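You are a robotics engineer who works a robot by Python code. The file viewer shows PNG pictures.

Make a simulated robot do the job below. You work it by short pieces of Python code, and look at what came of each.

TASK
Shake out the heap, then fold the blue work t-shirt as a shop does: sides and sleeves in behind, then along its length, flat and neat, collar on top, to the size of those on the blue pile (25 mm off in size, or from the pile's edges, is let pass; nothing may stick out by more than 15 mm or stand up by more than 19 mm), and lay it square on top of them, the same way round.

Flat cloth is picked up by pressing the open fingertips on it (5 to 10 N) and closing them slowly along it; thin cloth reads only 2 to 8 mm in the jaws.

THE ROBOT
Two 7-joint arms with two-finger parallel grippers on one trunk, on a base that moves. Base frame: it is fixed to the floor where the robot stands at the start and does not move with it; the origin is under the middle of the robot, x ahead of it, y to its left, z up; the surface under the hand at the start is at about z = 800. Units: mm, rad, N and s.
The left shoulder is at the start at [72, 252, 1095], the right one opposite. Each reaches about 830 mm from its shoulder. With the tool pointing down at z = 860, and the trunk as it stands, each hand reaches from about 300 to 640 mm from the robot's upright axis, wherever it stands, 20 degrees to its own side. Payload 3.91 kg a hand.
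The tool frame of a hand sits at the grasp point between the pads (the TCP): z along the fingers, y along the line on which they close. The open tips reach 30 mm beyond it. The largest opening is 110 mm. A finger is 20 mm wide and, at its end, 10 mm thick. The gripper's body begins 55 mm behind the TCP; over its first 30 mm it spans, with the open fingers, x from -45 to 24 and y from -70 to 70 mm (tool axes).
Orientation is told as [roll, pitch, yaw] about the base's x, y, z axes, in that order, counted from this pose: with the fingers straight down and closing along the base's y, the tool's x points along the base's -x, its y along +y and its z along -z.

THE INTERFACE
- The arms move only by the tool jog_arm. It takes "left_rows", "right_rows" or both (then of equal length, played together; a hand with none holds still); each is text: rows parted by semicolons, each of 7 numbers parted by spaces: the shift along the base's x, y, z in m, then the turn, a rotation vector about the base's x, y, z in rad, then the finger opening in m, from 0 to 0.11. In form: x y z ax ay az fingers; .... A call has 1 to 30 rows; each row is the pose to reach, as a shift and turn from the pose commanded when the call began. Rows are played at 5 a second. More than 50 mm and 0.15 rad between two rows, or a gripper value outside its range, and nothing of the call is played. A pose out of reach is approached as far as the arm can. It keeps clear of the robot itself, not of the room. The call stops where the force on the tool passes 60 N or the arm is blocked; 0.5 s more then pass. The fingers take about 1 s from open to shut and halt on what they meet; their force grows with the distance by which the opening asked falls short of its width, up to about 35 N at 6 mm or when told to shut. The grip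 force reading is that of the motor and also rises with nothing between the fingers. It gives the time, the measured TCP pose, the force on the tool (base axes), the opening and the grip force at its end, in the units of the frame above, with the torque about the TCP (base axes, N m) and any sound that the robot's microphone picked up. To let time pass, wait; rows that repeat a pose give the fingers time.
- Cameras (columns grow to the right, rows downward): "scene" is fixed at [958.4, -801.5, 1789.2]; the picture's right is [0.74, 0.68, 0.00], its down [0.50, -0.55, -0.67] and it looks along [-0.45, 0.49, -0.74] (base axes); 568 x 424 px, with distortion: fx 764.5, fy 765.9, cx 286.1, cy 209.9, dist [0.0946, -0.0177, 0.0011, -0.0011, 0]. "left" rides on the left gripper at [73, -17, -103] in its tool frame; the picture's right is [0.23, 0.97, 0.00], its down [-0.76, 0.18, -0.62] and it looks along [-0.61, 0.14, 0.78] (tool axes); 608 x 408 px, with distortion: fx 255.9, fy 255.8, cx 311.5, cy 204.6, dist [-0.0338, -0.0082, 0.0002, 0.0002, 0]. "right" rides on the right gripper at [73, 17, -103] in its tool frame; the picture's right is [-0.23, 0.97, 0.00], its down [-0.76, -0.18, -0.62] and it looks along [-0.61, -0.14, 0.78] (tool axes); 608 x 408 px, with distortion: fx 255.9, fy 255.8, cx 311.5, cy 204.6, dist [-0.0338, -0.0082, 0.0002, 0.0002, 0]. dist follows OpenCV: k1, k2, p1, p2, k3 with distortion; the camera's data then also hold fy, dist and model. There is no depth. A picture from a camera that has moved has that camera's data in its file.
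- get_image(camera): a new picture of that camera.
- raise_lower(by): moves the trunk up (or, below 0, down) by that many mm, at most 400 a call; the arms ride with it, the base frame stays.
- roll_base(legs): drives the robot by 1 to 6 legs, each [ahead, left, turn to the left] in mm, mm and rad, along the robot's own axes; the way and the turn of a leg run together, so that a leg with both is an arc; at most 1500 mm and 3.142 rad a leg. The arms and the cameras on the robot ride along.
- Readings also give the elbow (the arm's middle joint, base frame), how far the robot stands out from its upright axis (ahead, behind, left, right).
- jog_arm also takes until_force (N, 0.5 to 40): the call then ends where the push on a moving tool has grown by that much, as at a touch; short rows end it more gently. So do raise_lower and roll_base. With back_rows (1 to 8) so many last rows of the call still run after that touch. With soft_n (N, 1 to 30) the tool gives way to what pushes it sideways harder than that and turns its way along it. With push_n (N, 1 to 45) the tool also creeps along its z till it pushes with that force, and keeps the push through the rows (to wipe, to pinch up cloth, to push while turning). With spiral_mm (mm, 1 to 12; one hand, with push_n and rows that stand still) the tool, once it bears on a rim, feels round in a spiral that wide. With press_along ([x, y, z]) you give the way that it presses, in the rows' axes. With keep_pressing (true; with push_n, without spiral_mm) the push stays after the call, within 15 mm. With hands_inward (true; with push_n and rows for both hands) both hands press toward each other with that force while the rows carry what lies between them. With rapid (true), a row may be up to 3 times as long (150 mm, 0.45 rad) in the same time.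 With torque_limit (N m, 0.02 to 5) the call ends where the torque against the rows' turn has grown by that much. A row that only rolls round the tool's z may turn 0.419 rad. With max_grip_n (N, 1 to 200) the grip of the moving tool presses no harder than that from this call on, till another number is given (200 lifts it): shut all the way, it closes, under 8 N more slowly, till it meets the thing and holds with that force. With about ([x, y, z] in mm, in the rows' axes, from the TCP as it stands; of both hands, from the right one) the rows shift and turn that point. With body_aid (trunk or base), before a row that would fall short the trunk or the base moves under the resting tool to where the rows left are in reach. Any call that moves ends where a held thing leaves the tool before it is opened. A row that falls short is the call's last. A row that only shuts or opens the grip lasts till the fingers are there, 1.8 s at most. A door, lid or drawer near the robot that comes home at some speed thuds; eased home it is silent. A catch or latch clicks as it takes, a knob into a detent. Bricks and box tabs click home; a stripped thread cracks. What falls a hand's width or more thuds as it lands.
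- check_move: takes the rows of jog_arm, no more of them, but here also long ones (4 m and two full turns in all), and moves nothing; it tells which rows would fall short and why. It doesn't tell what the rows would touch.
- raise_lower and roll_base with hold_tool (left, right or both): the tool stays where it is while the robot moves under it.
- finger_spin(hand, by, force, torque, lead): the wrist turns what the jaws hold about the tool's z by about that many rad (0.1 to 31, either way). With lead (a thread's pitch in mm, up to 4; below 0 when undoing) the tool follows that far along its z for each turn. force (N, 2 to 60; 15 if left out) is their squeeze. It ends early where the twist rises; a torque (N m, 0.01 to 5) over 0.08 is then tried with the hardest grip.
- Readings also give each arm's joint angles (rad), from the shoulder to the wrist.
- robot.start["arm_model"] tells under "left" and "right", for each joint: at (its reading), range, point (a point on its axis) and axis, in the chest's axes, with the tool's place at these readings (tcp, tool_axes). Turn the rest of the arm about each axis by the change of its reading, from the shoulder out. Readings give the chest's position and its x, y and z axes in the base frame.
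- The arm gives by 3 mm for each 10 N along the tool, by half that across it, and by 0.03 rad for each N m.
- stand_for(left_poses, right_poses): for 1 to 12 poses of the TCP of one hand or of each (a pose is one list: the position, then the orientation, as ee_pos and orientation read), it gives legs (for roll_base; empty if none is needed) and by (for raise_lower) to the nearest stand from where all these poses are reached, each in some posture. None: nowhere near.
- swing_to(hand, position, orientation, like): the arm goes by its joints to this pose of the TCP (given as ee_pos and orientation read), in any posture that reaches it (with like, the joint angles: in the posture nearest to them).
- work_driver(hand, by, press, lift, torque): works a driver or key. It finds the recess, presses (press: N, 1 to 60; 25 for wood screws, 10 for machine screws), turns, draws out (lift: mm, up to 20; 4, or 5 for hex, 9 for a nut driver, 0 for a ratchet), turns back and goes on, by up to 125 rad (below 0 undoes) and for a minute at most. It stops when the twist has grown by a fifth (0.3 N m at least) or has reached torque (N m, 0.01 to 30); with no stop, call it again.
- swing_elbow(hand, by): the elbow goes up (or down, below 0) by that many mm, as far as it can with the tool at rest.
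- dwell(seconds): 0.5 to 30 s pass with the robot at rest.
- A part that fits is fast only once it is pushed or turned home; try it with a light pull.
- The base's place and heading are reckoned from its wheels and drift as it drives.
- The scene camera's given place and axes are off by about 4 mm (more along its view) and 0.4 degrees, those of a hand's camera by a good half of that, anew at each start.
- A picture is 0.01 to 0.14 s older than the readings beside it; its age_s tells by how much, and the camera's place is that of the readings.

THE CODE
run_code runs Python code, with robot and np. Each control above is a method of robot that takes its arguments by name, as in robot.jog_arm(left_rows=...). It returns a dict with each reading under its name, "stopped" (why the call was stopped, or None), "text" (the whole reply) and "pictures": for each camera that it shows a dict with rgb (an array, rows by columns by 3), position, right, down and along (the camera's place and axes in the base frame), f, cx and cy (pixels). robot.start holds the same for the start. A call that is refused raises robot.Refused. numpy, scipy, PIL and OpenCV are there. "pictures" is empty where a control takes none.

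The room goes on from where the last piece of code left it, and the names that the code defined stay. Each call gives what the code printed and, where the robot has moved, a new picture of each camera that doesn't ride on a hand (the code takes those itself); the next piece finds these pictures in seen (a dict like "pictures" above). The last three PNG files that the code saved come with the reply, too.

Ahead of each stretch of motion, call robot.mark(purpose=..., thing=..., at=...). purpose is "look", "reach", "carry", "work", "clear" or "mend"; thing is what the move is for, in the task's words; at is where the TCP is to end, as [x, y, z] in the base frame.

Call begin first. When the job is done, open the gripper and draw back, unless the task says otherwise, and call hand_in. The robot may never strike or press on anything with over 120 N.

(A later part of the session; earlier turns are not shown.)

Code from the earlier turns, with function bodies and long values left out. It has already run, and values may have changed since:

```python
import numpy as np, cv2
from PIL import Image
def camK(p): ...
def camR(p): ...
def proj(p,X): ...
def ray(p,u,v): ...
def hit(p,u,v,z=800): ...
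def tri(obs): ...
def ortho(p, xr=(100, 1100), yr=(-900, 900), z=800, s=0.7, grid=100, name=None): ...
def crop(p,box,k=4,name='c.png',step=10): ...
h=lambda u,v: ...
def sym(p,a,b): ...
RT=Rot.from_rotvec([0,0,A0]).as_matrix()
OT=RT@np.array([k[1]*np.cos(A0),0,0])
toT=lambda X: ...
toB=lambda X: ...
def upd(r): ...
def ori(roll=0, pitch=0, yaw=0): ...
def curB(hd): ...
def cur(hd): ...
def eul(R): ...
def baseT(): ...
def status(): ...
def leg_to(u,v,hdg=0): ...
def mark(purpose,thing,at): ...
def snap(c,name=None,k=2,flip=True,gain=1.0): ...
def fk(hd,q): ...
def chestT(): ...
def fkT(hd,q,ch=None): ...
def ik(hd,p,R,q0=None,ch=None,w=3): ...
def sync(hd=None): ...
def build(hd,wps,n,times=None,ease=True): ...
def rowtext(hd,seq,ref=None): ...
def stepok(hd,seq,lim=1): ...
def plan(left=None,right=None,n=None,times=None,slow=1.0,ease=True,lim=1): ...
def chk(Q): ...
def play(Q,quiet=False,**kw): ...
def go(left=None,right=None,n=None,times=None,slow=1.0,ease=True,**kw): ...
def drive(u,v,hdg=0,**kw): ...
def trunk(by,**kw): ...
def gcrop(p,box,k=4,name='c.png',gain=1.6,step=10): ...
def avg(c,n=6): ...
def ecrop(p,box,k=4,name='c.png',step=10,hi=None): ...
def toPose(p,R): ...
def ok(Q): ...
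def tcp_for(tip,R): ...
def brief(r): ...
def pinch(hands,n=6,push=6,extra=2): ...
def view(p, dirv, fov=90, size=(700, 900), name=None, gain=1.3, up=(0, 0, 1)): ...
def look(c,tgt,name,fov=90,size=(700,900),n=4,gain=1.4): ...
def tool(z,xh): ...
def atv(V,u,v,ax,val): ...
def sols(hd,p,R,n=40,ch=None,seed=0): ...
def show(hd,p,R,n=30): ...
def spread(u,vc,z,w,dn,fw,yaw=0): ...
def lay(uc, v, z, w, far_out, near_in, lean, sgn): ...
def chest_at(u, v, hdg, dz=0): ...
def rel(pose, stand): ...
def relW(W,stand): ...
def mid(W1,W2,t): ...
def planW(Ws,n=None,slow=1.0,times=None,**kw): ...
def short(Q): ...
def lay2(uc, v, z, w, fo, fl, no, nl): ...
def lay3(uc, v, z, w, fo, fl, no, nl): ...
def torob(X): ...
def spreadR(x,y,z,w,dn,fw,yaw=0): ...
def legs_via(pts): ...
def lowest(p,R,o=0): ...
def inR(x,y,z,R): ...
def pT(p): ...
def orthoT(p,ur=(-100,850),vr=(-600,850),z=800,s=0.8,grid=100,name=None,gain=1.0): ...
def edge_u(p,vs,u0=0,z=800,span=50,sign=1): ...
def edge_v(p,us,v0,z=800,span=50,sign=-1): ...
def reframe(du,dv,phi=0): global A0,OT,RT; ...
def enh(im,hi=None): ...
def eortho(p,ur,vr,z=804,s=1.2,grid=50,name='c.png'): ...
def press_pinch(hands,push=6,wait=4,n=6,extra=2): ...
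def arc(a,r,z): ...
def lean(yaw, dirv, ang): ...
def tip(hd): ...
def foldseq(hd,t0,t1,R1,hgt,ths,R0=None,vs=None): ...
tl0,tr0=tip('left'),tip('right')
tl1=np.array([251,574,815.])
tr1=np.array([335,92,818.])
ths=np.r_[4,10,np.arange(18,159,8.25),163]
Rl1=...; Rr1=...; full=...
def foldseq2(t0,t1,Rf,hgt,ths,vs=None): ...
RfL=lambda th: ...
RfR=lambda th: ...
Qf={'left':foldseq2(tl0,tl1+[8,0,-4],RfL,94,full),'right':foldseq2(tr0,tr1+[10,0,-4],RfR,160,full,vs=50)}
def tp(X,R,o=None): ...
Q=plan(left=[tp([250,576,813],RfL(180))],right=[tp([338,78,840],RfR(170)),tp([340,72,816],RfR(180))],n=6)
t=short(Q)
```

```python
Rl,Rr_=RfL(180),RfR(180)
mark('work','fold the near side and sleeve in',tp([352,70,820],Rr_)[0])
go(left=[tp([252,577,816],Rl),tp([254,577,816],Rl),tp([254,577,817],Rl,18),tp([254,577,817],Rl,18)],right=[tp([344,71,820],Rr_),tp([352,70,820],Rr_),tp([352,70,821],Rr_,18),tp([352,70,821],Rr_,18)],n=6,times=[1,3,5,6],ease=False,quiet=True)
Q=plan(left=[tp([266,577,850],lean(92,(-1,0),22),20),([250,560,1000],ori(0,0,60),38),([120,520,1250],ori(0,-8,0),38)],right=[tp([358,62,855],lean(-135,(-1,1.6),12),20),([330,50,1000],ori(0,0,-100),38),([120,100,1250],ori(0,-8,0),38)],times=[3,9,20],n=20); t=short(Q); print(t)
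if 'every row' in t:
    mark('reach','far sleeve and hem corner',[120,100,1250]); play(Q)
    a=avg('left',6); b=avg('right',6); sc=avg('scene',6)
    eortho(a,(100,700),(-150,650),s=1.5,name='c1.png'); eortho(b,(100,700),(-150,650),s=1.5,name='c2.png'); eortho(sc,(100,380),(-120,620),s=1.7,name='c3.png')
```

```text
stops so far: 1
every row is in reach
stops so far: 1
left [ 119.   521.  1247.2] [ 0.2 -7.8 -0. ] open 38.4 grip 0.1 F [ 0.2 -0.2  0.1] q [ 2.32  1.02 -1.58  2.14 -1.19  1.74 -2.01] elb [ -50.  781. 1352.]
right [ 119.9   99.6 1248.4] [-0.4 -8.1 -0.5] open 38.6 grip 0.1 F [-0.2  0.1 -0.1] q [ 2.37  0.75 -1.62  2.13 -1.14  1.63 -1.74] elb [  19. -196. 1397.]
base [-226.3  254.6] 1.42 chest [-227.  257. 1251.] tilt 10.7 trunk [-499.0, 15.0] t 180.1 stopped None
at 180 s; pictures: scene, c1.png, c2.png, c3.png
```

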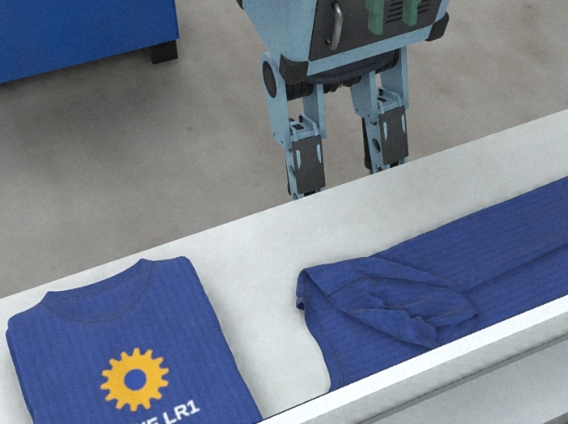

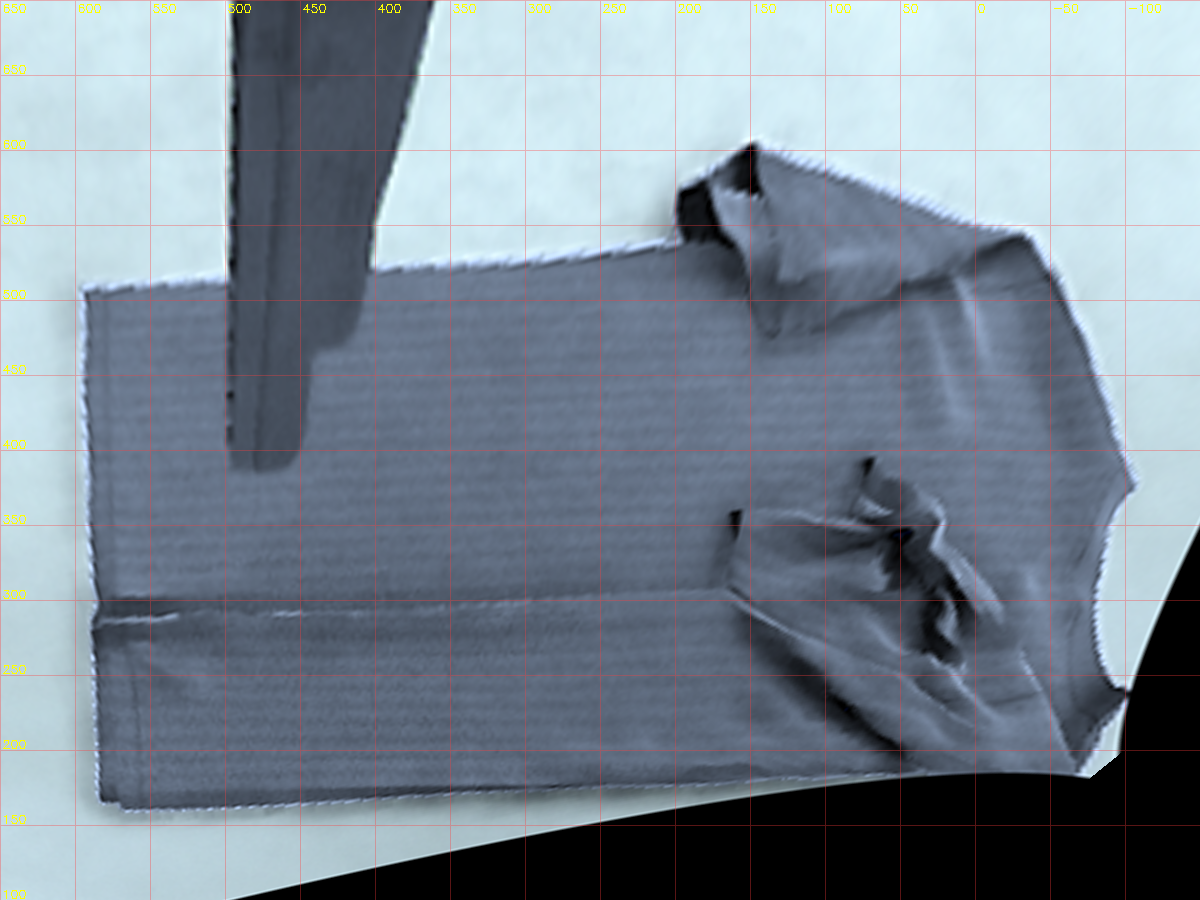

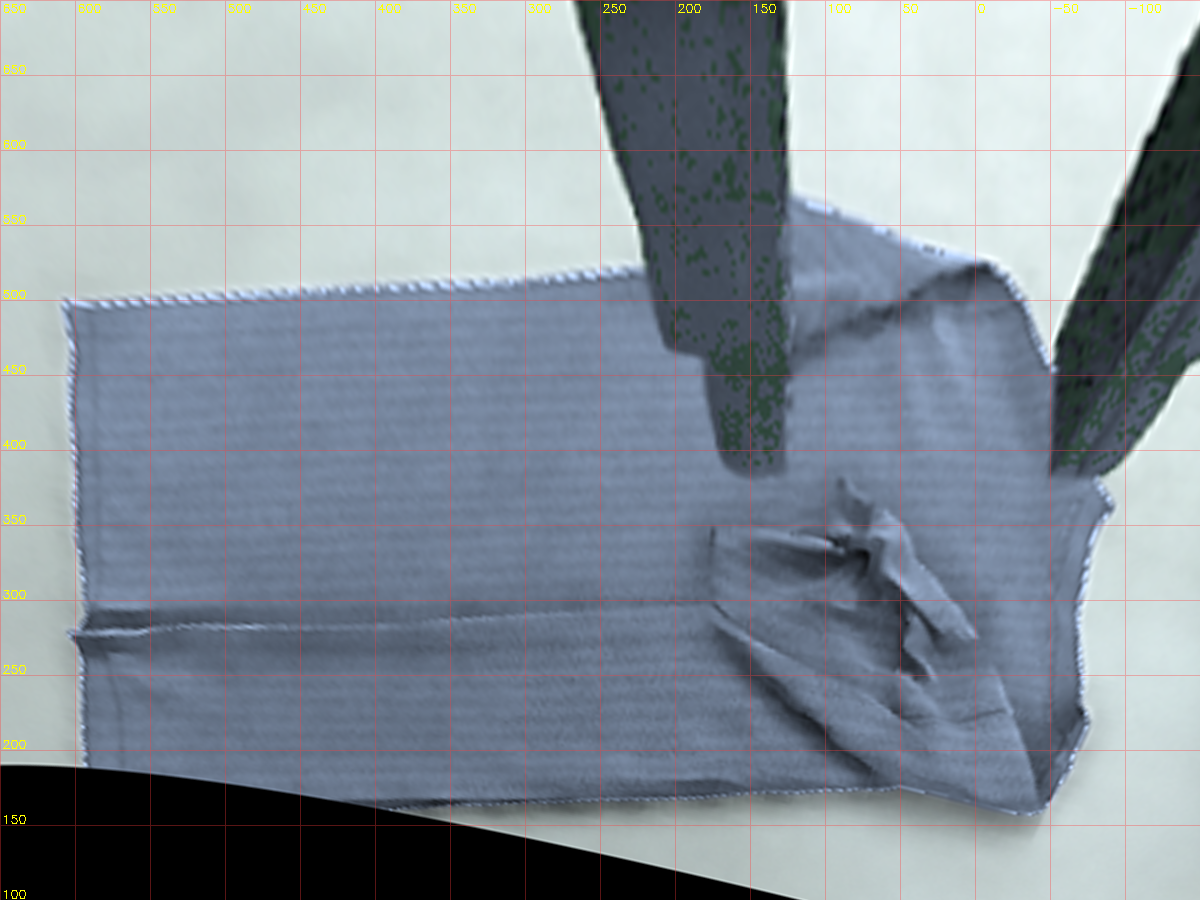

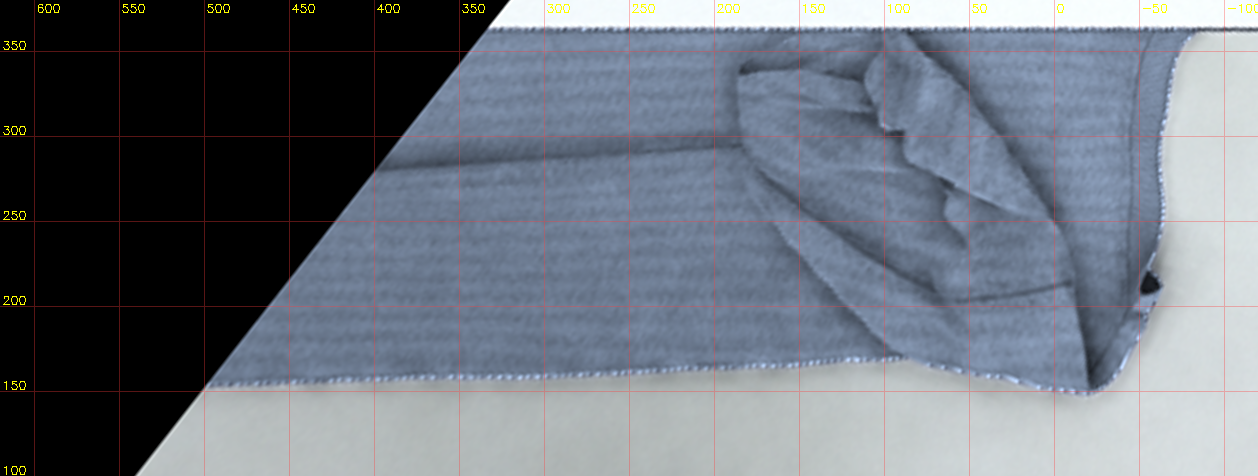

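```python
A_ov,B_ov=dict(a,T=(RT,OT)),dict(b,T=(RT,OT))
ecrop(b,(225,0,385,110),7,'c2.png'); ecrop(sc,(290,240,490,360),6,'c3.png')
mark('reach','far sleeve and hem corner',[220,110,1110])
drive(-135,265,0)
trunk(-140)
a=avg('left',6); b=avg('right',6)
Image.fromarray(enh(cv2.resize(b['rgb'],None,fx=2,fy=2,interpolation=cv2.INTER_CUBIC))).save('c1.png')
```

```text
stops so far: 1
left [ 216.   521.4 1247.8] [ 0.2 -7.8 -1.4] open 38.4 grip 0.2 F [ 0.  -0.1  0.2] q [ 2.32  1.02 -1.58  2.14 -1.19  1.74 -2.01] elb [  55.  786. 1353.]
right [ 206.6  100.1 1249.1] [-0.4 -7.9 -1.3] open 38.6 grip 0.1 F [-0.3 -0.  -0.2] q [ 2.37  0.75 -1.62  2.13 -1.13  1.63 -1.74] elb [  99. -192. 1397.]
base [-131.8  263.8] 0.04 chest [-136.  266. 1251.] tilt 10.6 trunk [-500.0, 14.0] t 181.8 stopped None
stops so far: 1
left [ 216.5  521.7 1108.7] [-0.1 -8.  -1.2] open 38.4 grip 0.0 F [ 0.1 -0.1  0.1] q [ 2.27  1.01 -0.98  2.29 -1.12  2.01 -1.77] elb [ 136.  785. 1145.]
right [ 207.7  100.6 1109.9] [-0.4 -8.1 -1.4] open 38.6 grip 0.0 F [-0.1  0.5 -0.4] q [ 2.28  0.66 -0.99  2.26 -1.13  2.01 -1.42] elb [ 209. -172. 1161.]
base [-131.6  263.8] 0.04 chest [ -77.  266. 1104.] tilt 30.2 trunk [-360.0, 154.0] t 184.0 stopped None
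at 184 s; pictures: scene, c2.png, c3.png, c1.png
```

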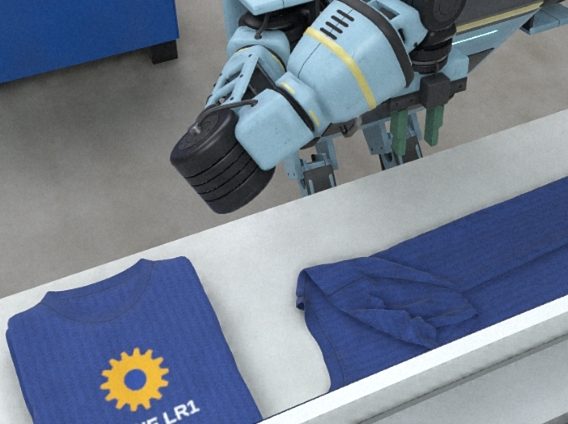

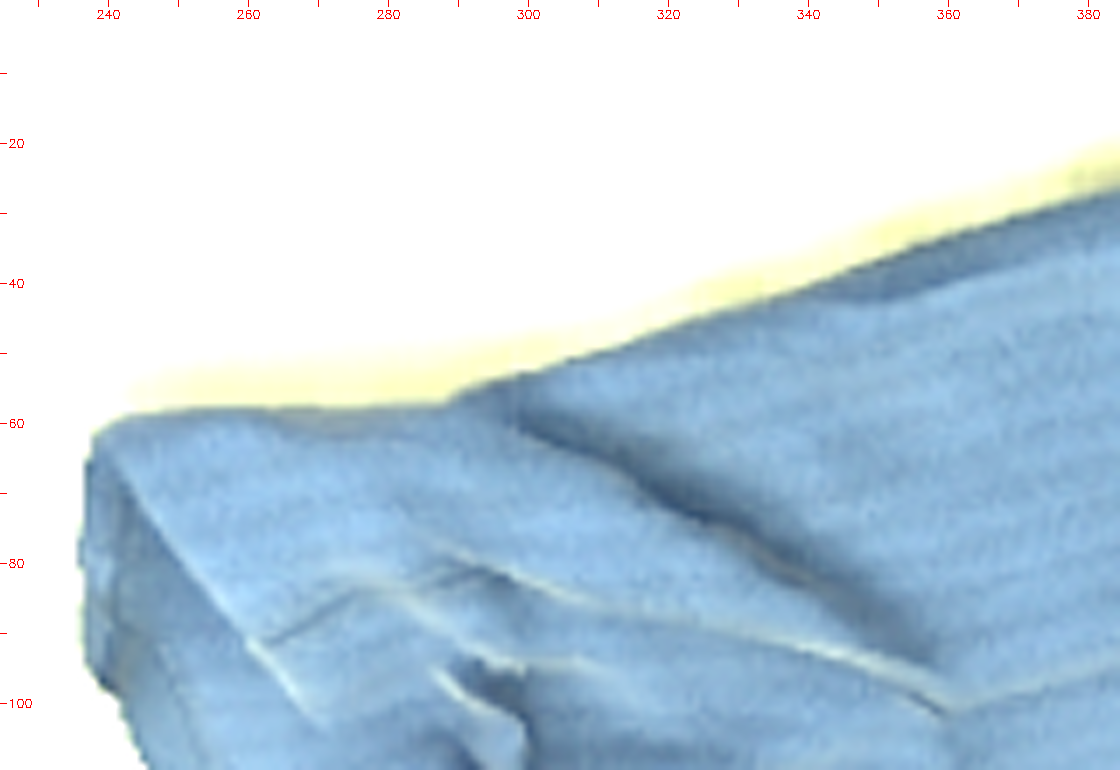

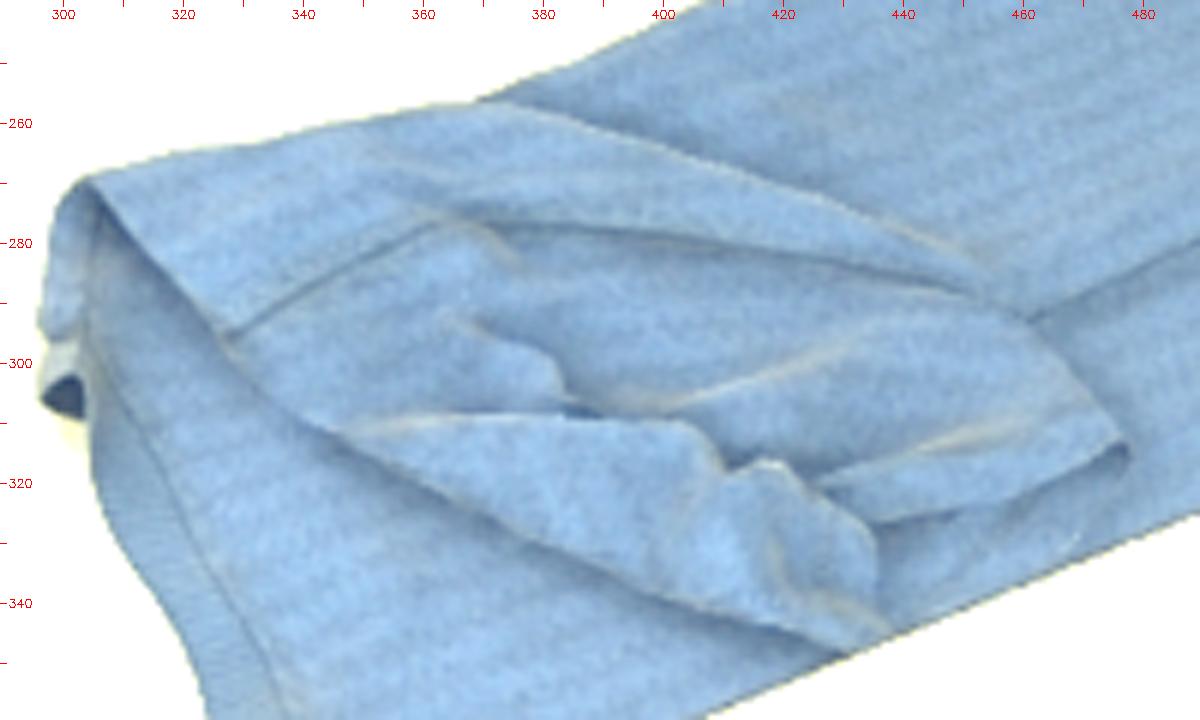

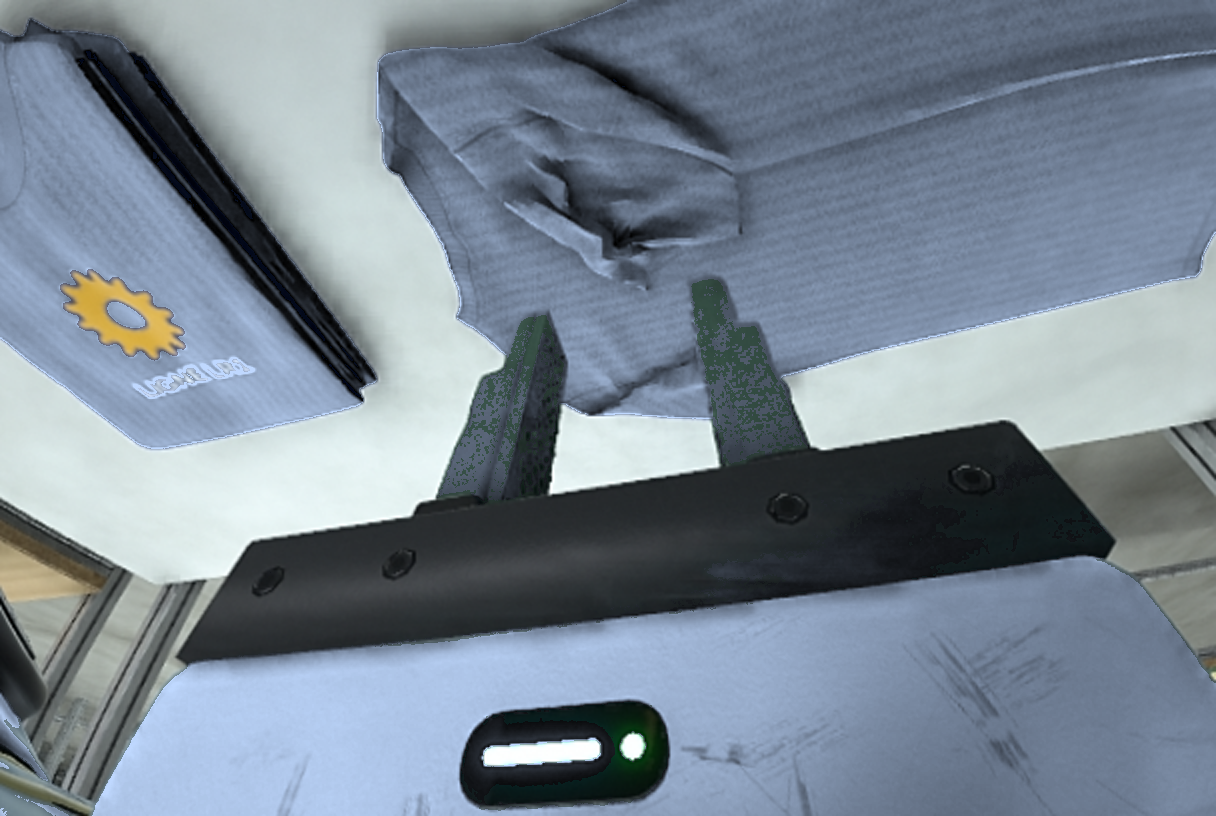

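```python
b=avg('right',12); sc=avg('scene',10)
ecrop(b,(215,30,385,160),7,'c1.png')
eortho(b,(140,420),(-80,220),z=815,s=4,name='c2.png'); eortho(sc,(140,420),(-80,220),z=815,s=4,name='c3.png')
```

```text
at 184 s; pictures: c1.png, c2.png, c3.png
```

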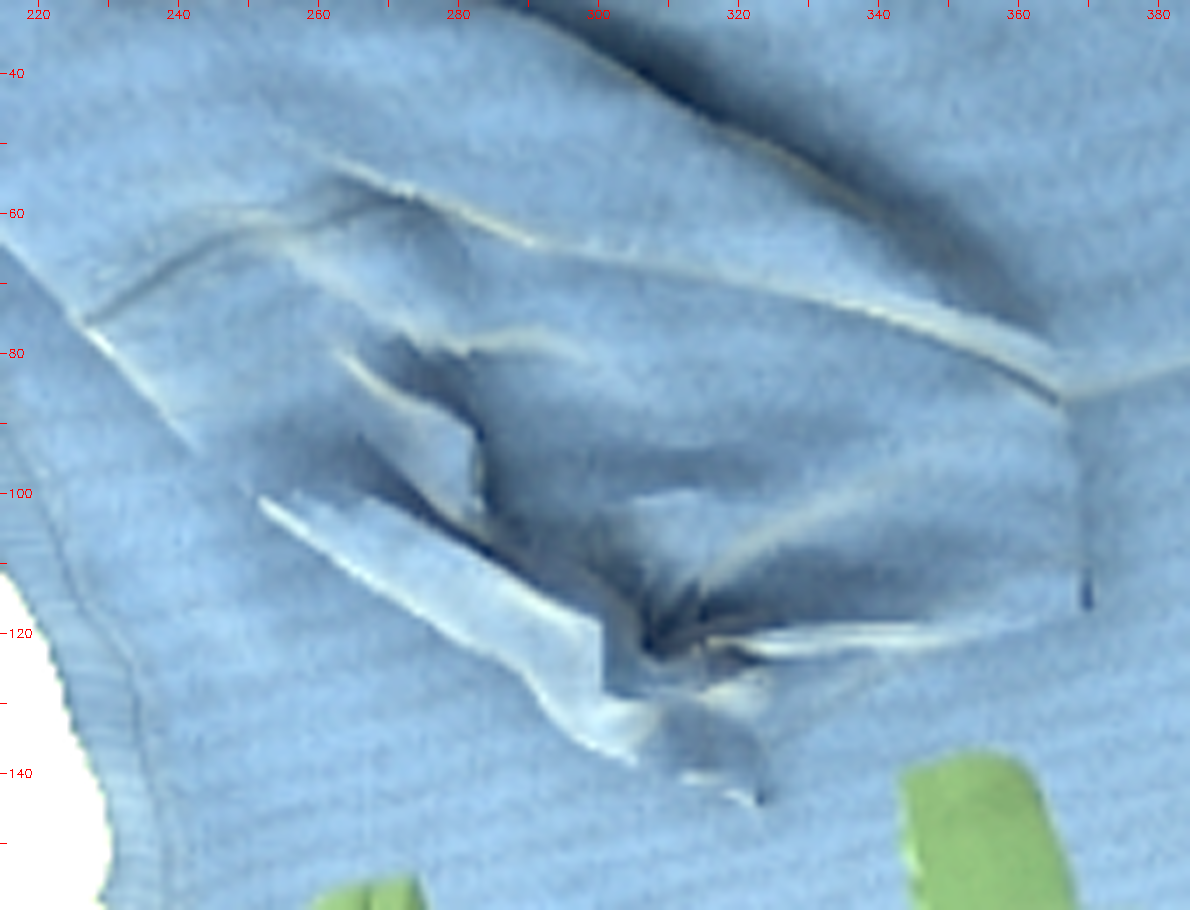

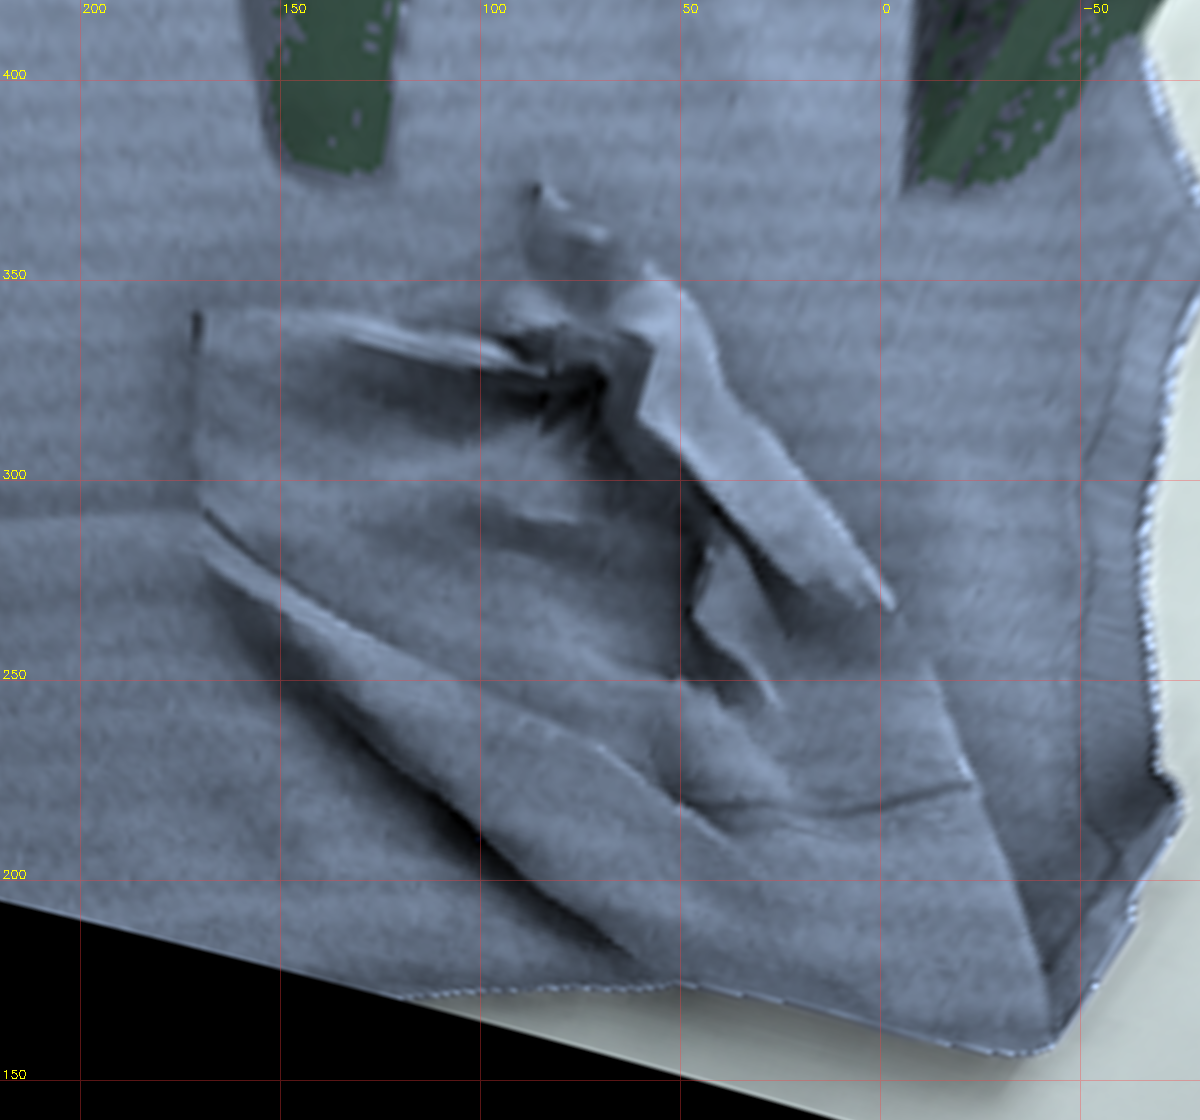

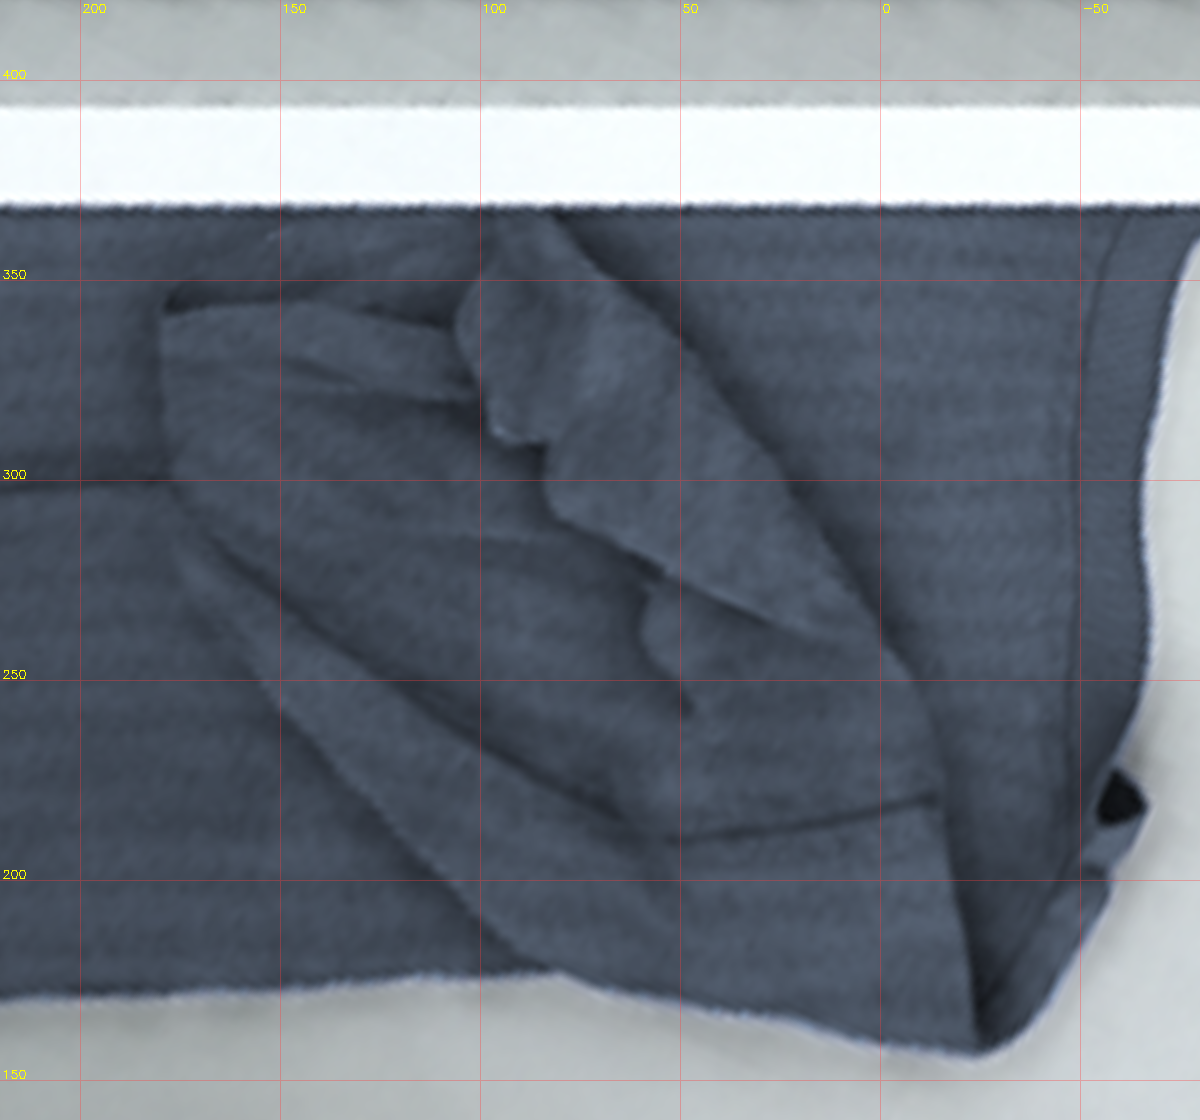

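```python
B1=pT(b)
Q=plan(right=[([325,68,915],ori(0,0,-130),40)],left=[([470,575,960],ori(0,0,88),38)],slow=1.15); t=short(Q); print(t)
if 'every row' in t:
    mark('mend','near sleeve of the t-shirt',[325,68,915]); play(Q)
    b=avg('right',8); a=avg('left',5)
    ecrop(b,(190,20,430,240),5,'c1.png'); eortho(b,(200,420),(-50,200),z=830,s=4,name='c2.png'); eortho(a,(300,600),(480,700),s=3,name='c3.png')
```

```text
every row is in reach
stops so far: 1
left [470.9 575.3 958.1] [ 0.2  0.1 88. ] open 38.4 grip 0.0 F [ 0.2 -0.  -0.2] q [ 2.14  0.76 -1.49  1.36 -1.56  1.7  -1.  ] elb [ 203.  724. 1111.]
right [324.9  68.8 913.7] [   0.    0. -130.] open 38.6 grip 0.1 F [-0.2 -0.2  0. ] q [ 2.2   0.81 -1.68  2.03 -1.52  1.52  0.34] elb [ 189. -208. 1120.]
base [-131.6  263.8] 0.04 chest [ -77.  266. 1106.] tilt 30.1 trunk [-360.0, 154.0] t 188.5 stopped None
at 188 s; pictures: scene, c1.png, c2.png, c3.png
```

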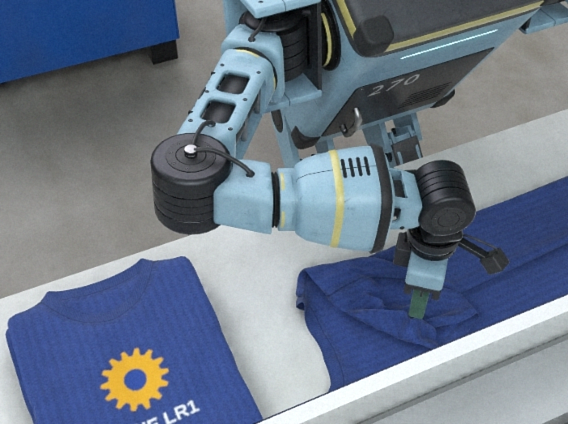

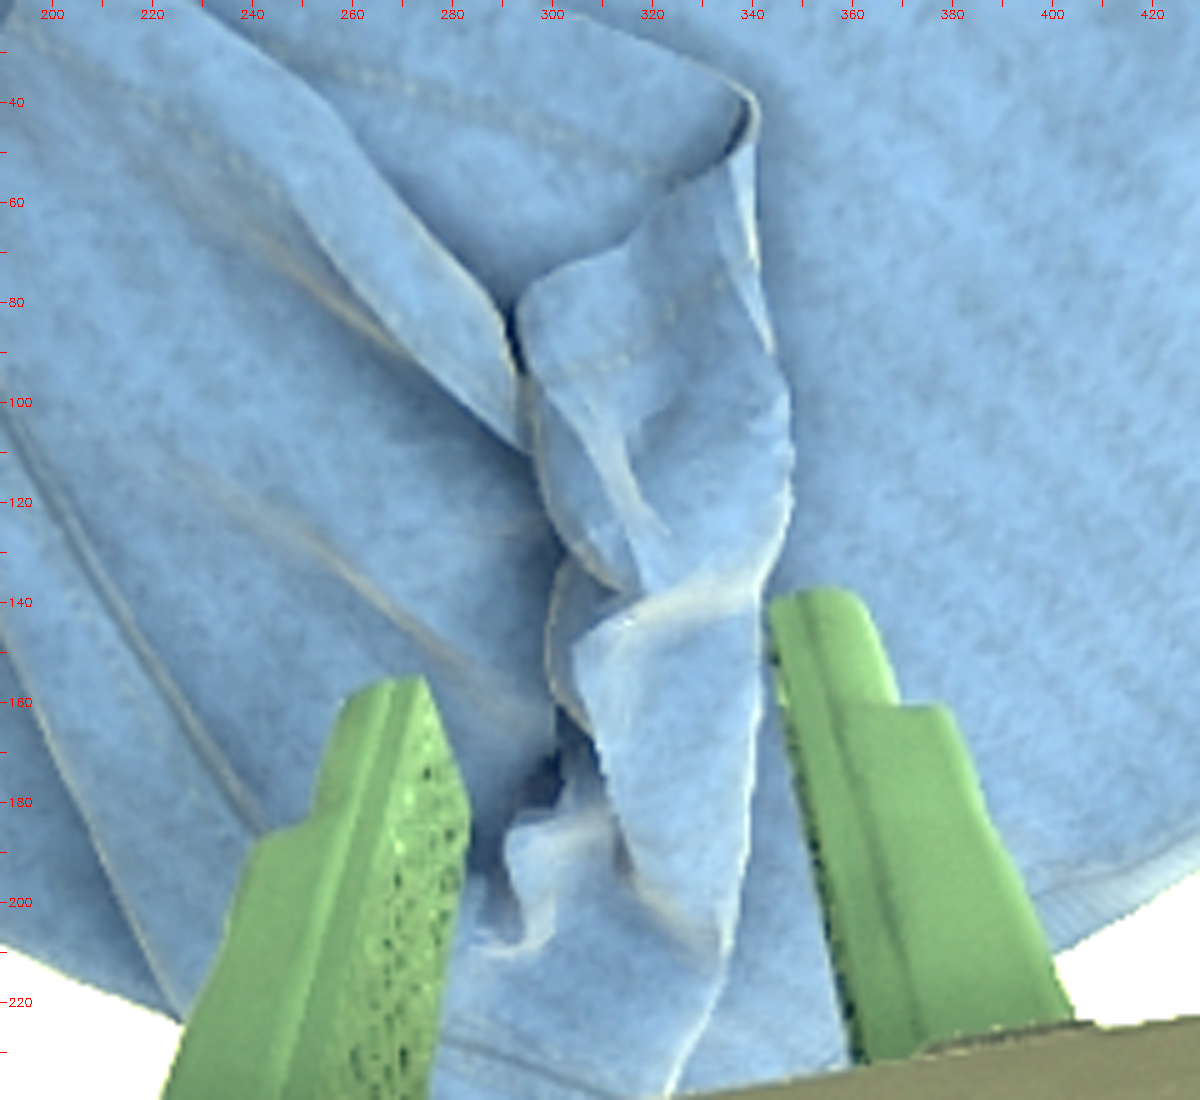

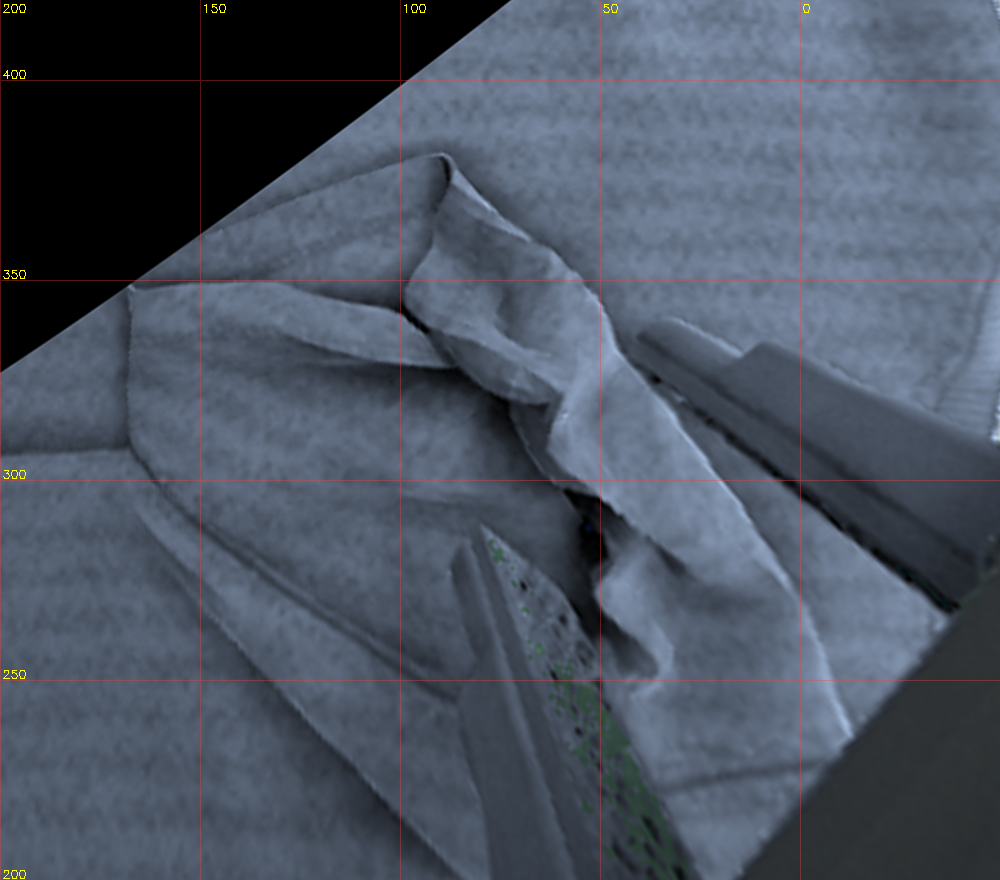

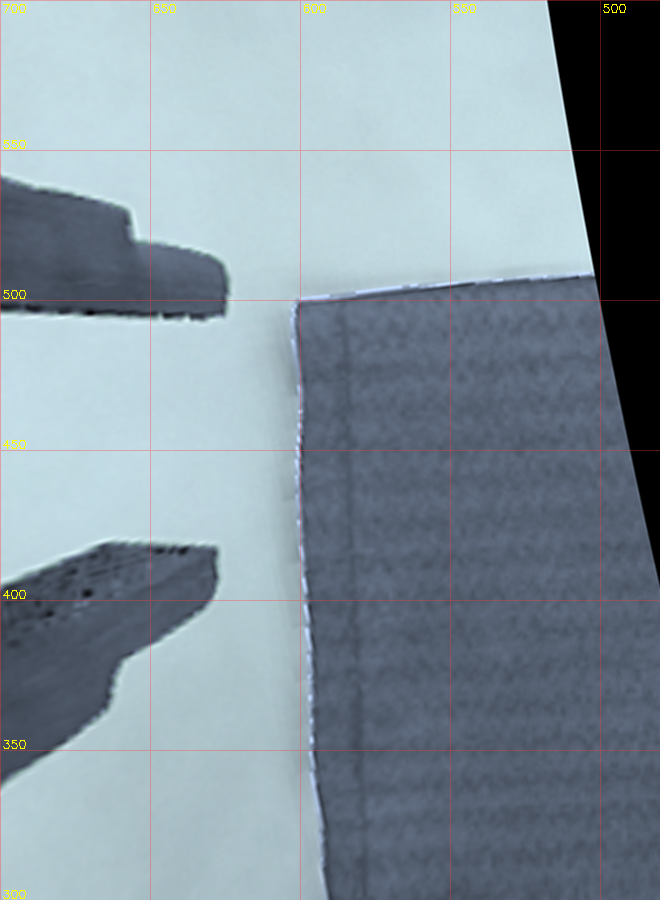

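```python
B2=pT(b)
print(tri([(B2,294,82),(B1,316,131)]),tri([(B2,304,150),(B1,300.5,128.5)]),tri([(B2,340,40),(B1,323,144)]))
gr=np.array([339,85,849.]); Rg=ori(0,0,-129)
Q=plan(right=[(gr,Rg,30)],slow=2.5); t=short(Q); print(t)
mark('mend','near sleeve of the t-shirt',gr); play(Q,quiet=True)
press_pinch(['right'],push=3,wait=2,n=4,extra=1)
b=avg('right',3); ecrop(b,(150,20,470,240),4,'c1.png')
```

```text
(array([341.16536949,  88.59230516, 820.40749215]), [np.float64(8.275129857416026), np.float64(8.275129857416042)]) (array([314.25972715,  64.4657458 , 848.11668978]), [np.float64(3.0764776035162726), np.float64(3.0764776035162695)]) (array([380.63397151,  84.80215315, 802.71790428]), [np.float64(0.41419143779189355), np.float64(0.4141914377919173)])
every row is in reach
stops so far: 1
stops so far: 1
left [470.3 574.9 959. ] [ 0.1  0.1 87.9] open 38.4 grip 0.0 F [ 0.   0.  -0.4] q [ 2.15  0.76 -1.48  1.36 -1.56  1.7  -1.  ] elb [ 204.  725. 1109.]
right [339.2  85.2 840.7] [  -0.1    0.1 -129.2] open 3.5 grip 35.2 F [-0.4  0.2  2.7] q [ 2.1   0.74 -1.76  1.95 -1.64  1.39  0.33] elb [ 206. -188. 1086.]
base [-131.6  263.8] 0.04 chest [ -76.  266. 1103.] tilt 30.3 trunk [-360.0, 154.0] t 192.2 stopped None
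at 192 s; pictures: scene, c1.png
```

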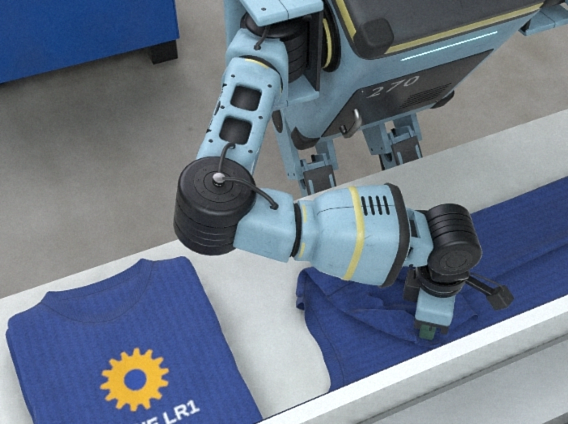

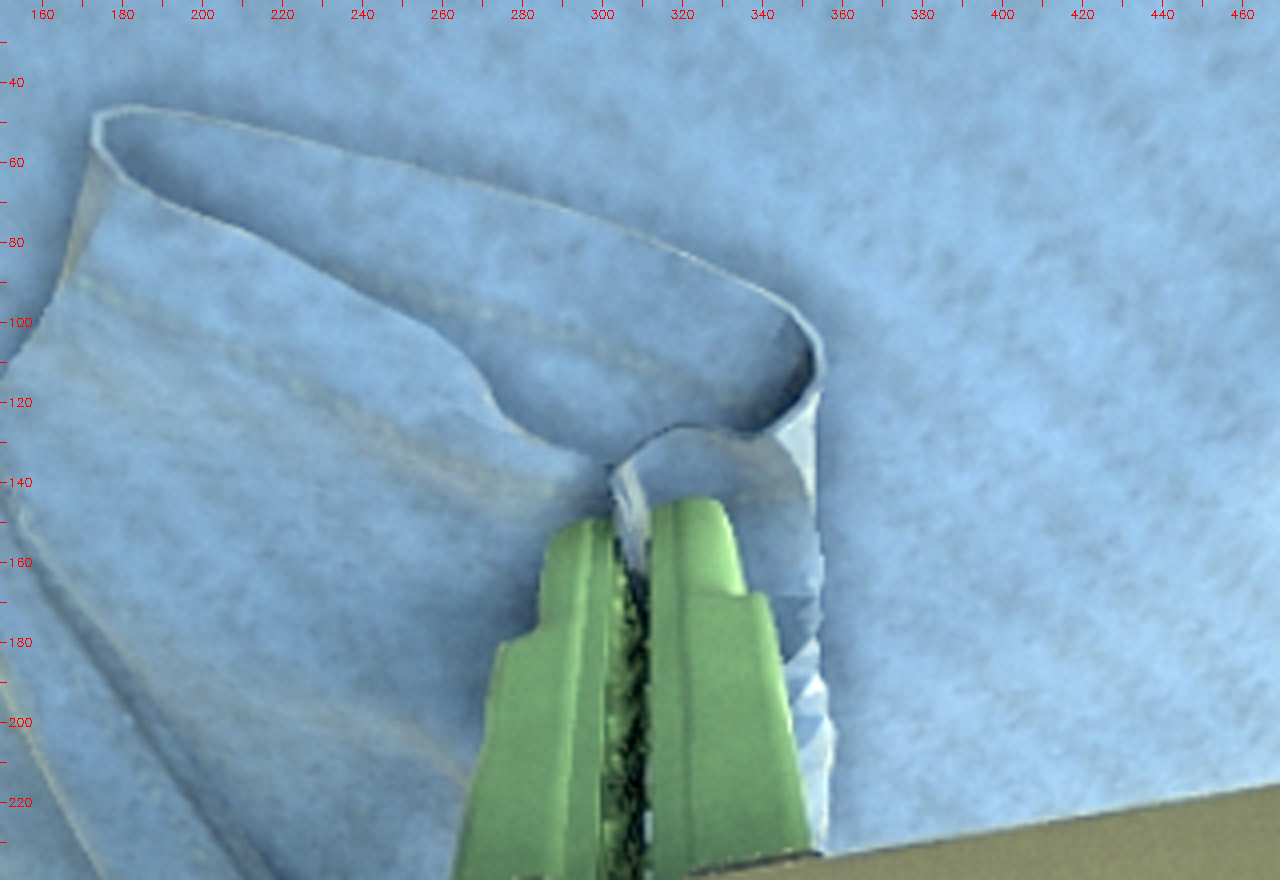

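```python
Rg2=lean(-135,(-.7,.7),18)
mark('mend','near sleeve of the t-shirt',tp([374,66,822],Rg2)[0])
go(right=[tp([350,79,828],lean(-131,(-.7,.7),6)),tp([374,66,822],Rg2)],n=6)
b=avg('right',3); ecrop(b,(100,0,470,260),3,'c1.png'); sc=avg('scene',6); ecrop(sc,(290,240,490,380),6,'c3.png')
```

```text
stops so far: 1
left [470.5 574.9 959. ] [ 0.1  0.1 87.9] open 38.4 grip 0.0 F [ 0.1  0.  -0.3] q [ 2.15  0.76 -1.48  1.36 -1.56  1.7  -1.  ] elb [ 204.  725. 1109.]
right [379.9  59.9 849. ] [ -17.8    0.  -134.9] open 3.2 grip 34.6 F [-0.3 -0.3  0.3] q [ 2.03  0.76 -1.66  1.62 -1.32  1.42  0.04] elb [ 201. -194. 1072.]
base [-131.5  263.9] 0.04 chest [ -76.  266. 1103.] tilt 30.3 trunk [-360.0, 154.0] t 193.8 stopped None
at 194 s; pictures: scene, c1.png, c3.png
```

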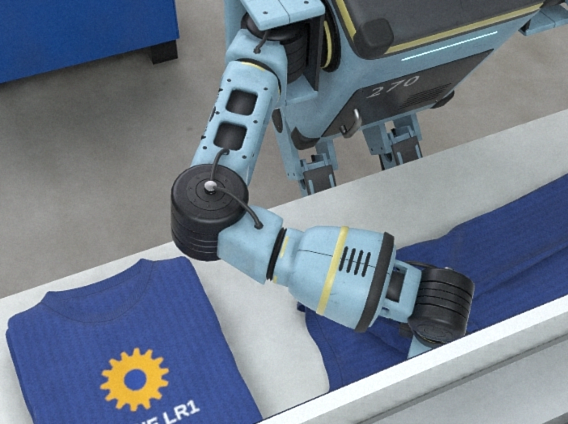

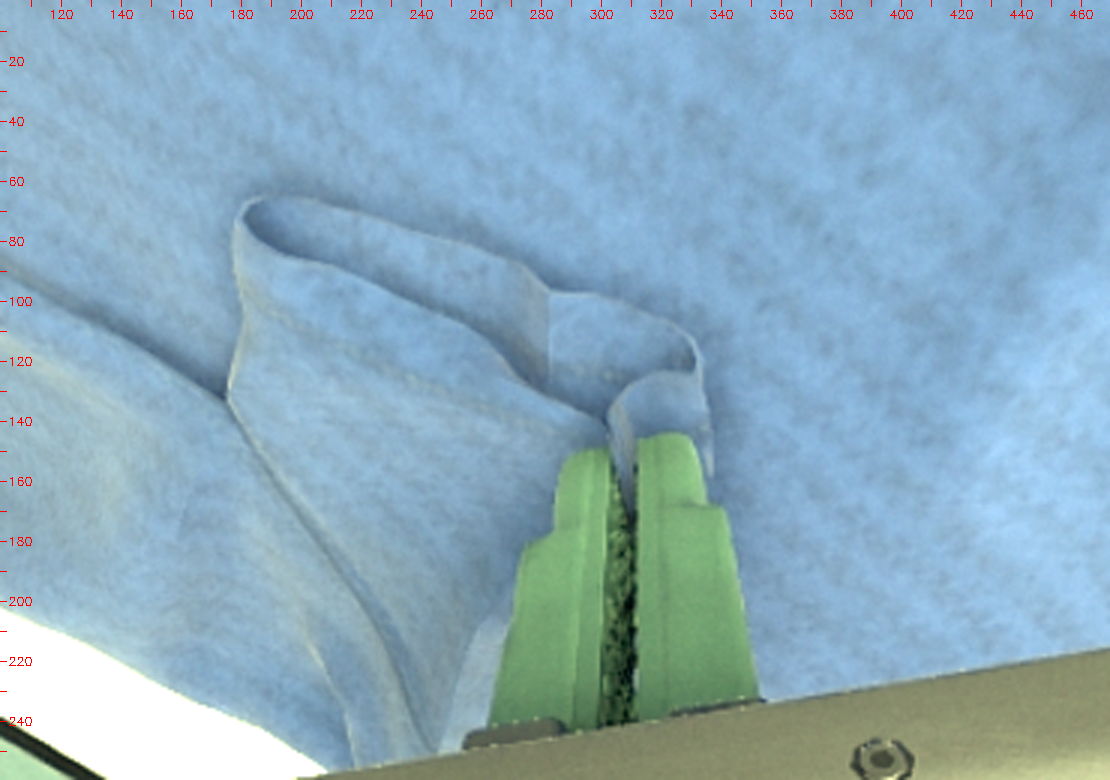

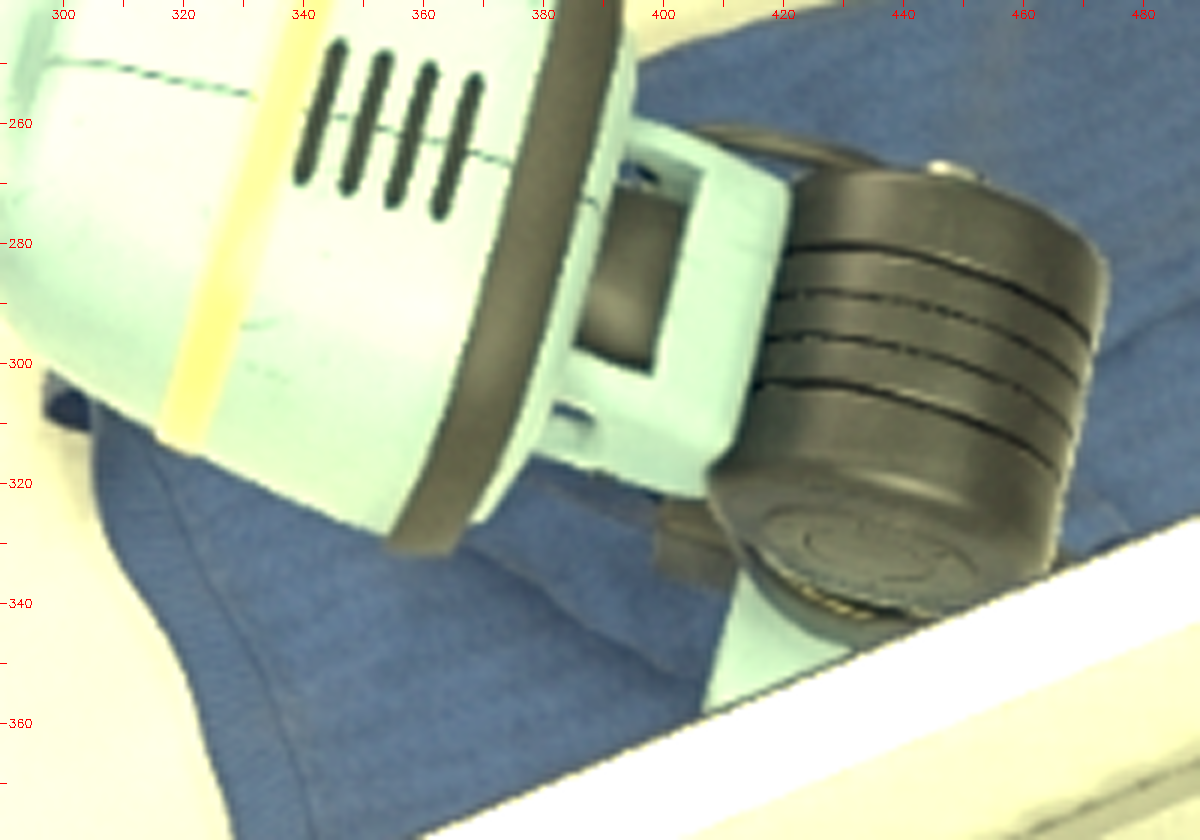

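```python
mark('reach','far sleeve of the t-shirt',[540,170,960])
Q=plan(right=[tp([375,65,820],Rg2,18),tp([382,60,855],lean(-133,(-.7,.7),10),20),([450,110,950],ori(0,0,-122),36),([535,170,965],lean(-112,(1,.2),8),40)],times=[2.5,5,9,13],n=13); t=short(Q); print(t)
if 'every row' in t:
    play(Q); b=avg('right',8); sc=avg('scene',6)
    Image.fromarray(enh(cv2.resize(b['rgb'],None,fx=2,fy=2,interpolation=cv2.INTER_CUBIC))).save('c1.png')
    eortho(b,(140,650),(-100,260),z=810,s=2.2,name='c2.png'); eortho(sc,(100,380),(-120,620),s=1.7,name='c3.png')
```

```text
every row is in reach
stops so far: 1
left [470.4 575.  958.7] [ 0.1  0.1 87.9] open 38.4 grip 0.0 F [ 0.1 -0.1  0. ] q [ 2.14  0.76 -1.49  1.36 -1.56  1.69 -1.  ] elb [ 204.  724. 1112.]
right [534.6 169.9 964. ] [   6.7    4.4 -111.5] open 39.1 grip 0.1 F [-0.3  0.1 -0.3] q [ 2.22  0.22 -1.62  0.99 -1.53  1.5  -0.42] elb [ 268.  -29. 1136.]
base [-131.6  263.8] 0.04 chest [ -77.  266. 1107.] tilt 30.0 trunk [-360.0, 154.0] t 202.0 stopped None
at 202 s; pictures: scene, c1.png, c2.png, c3.png
```

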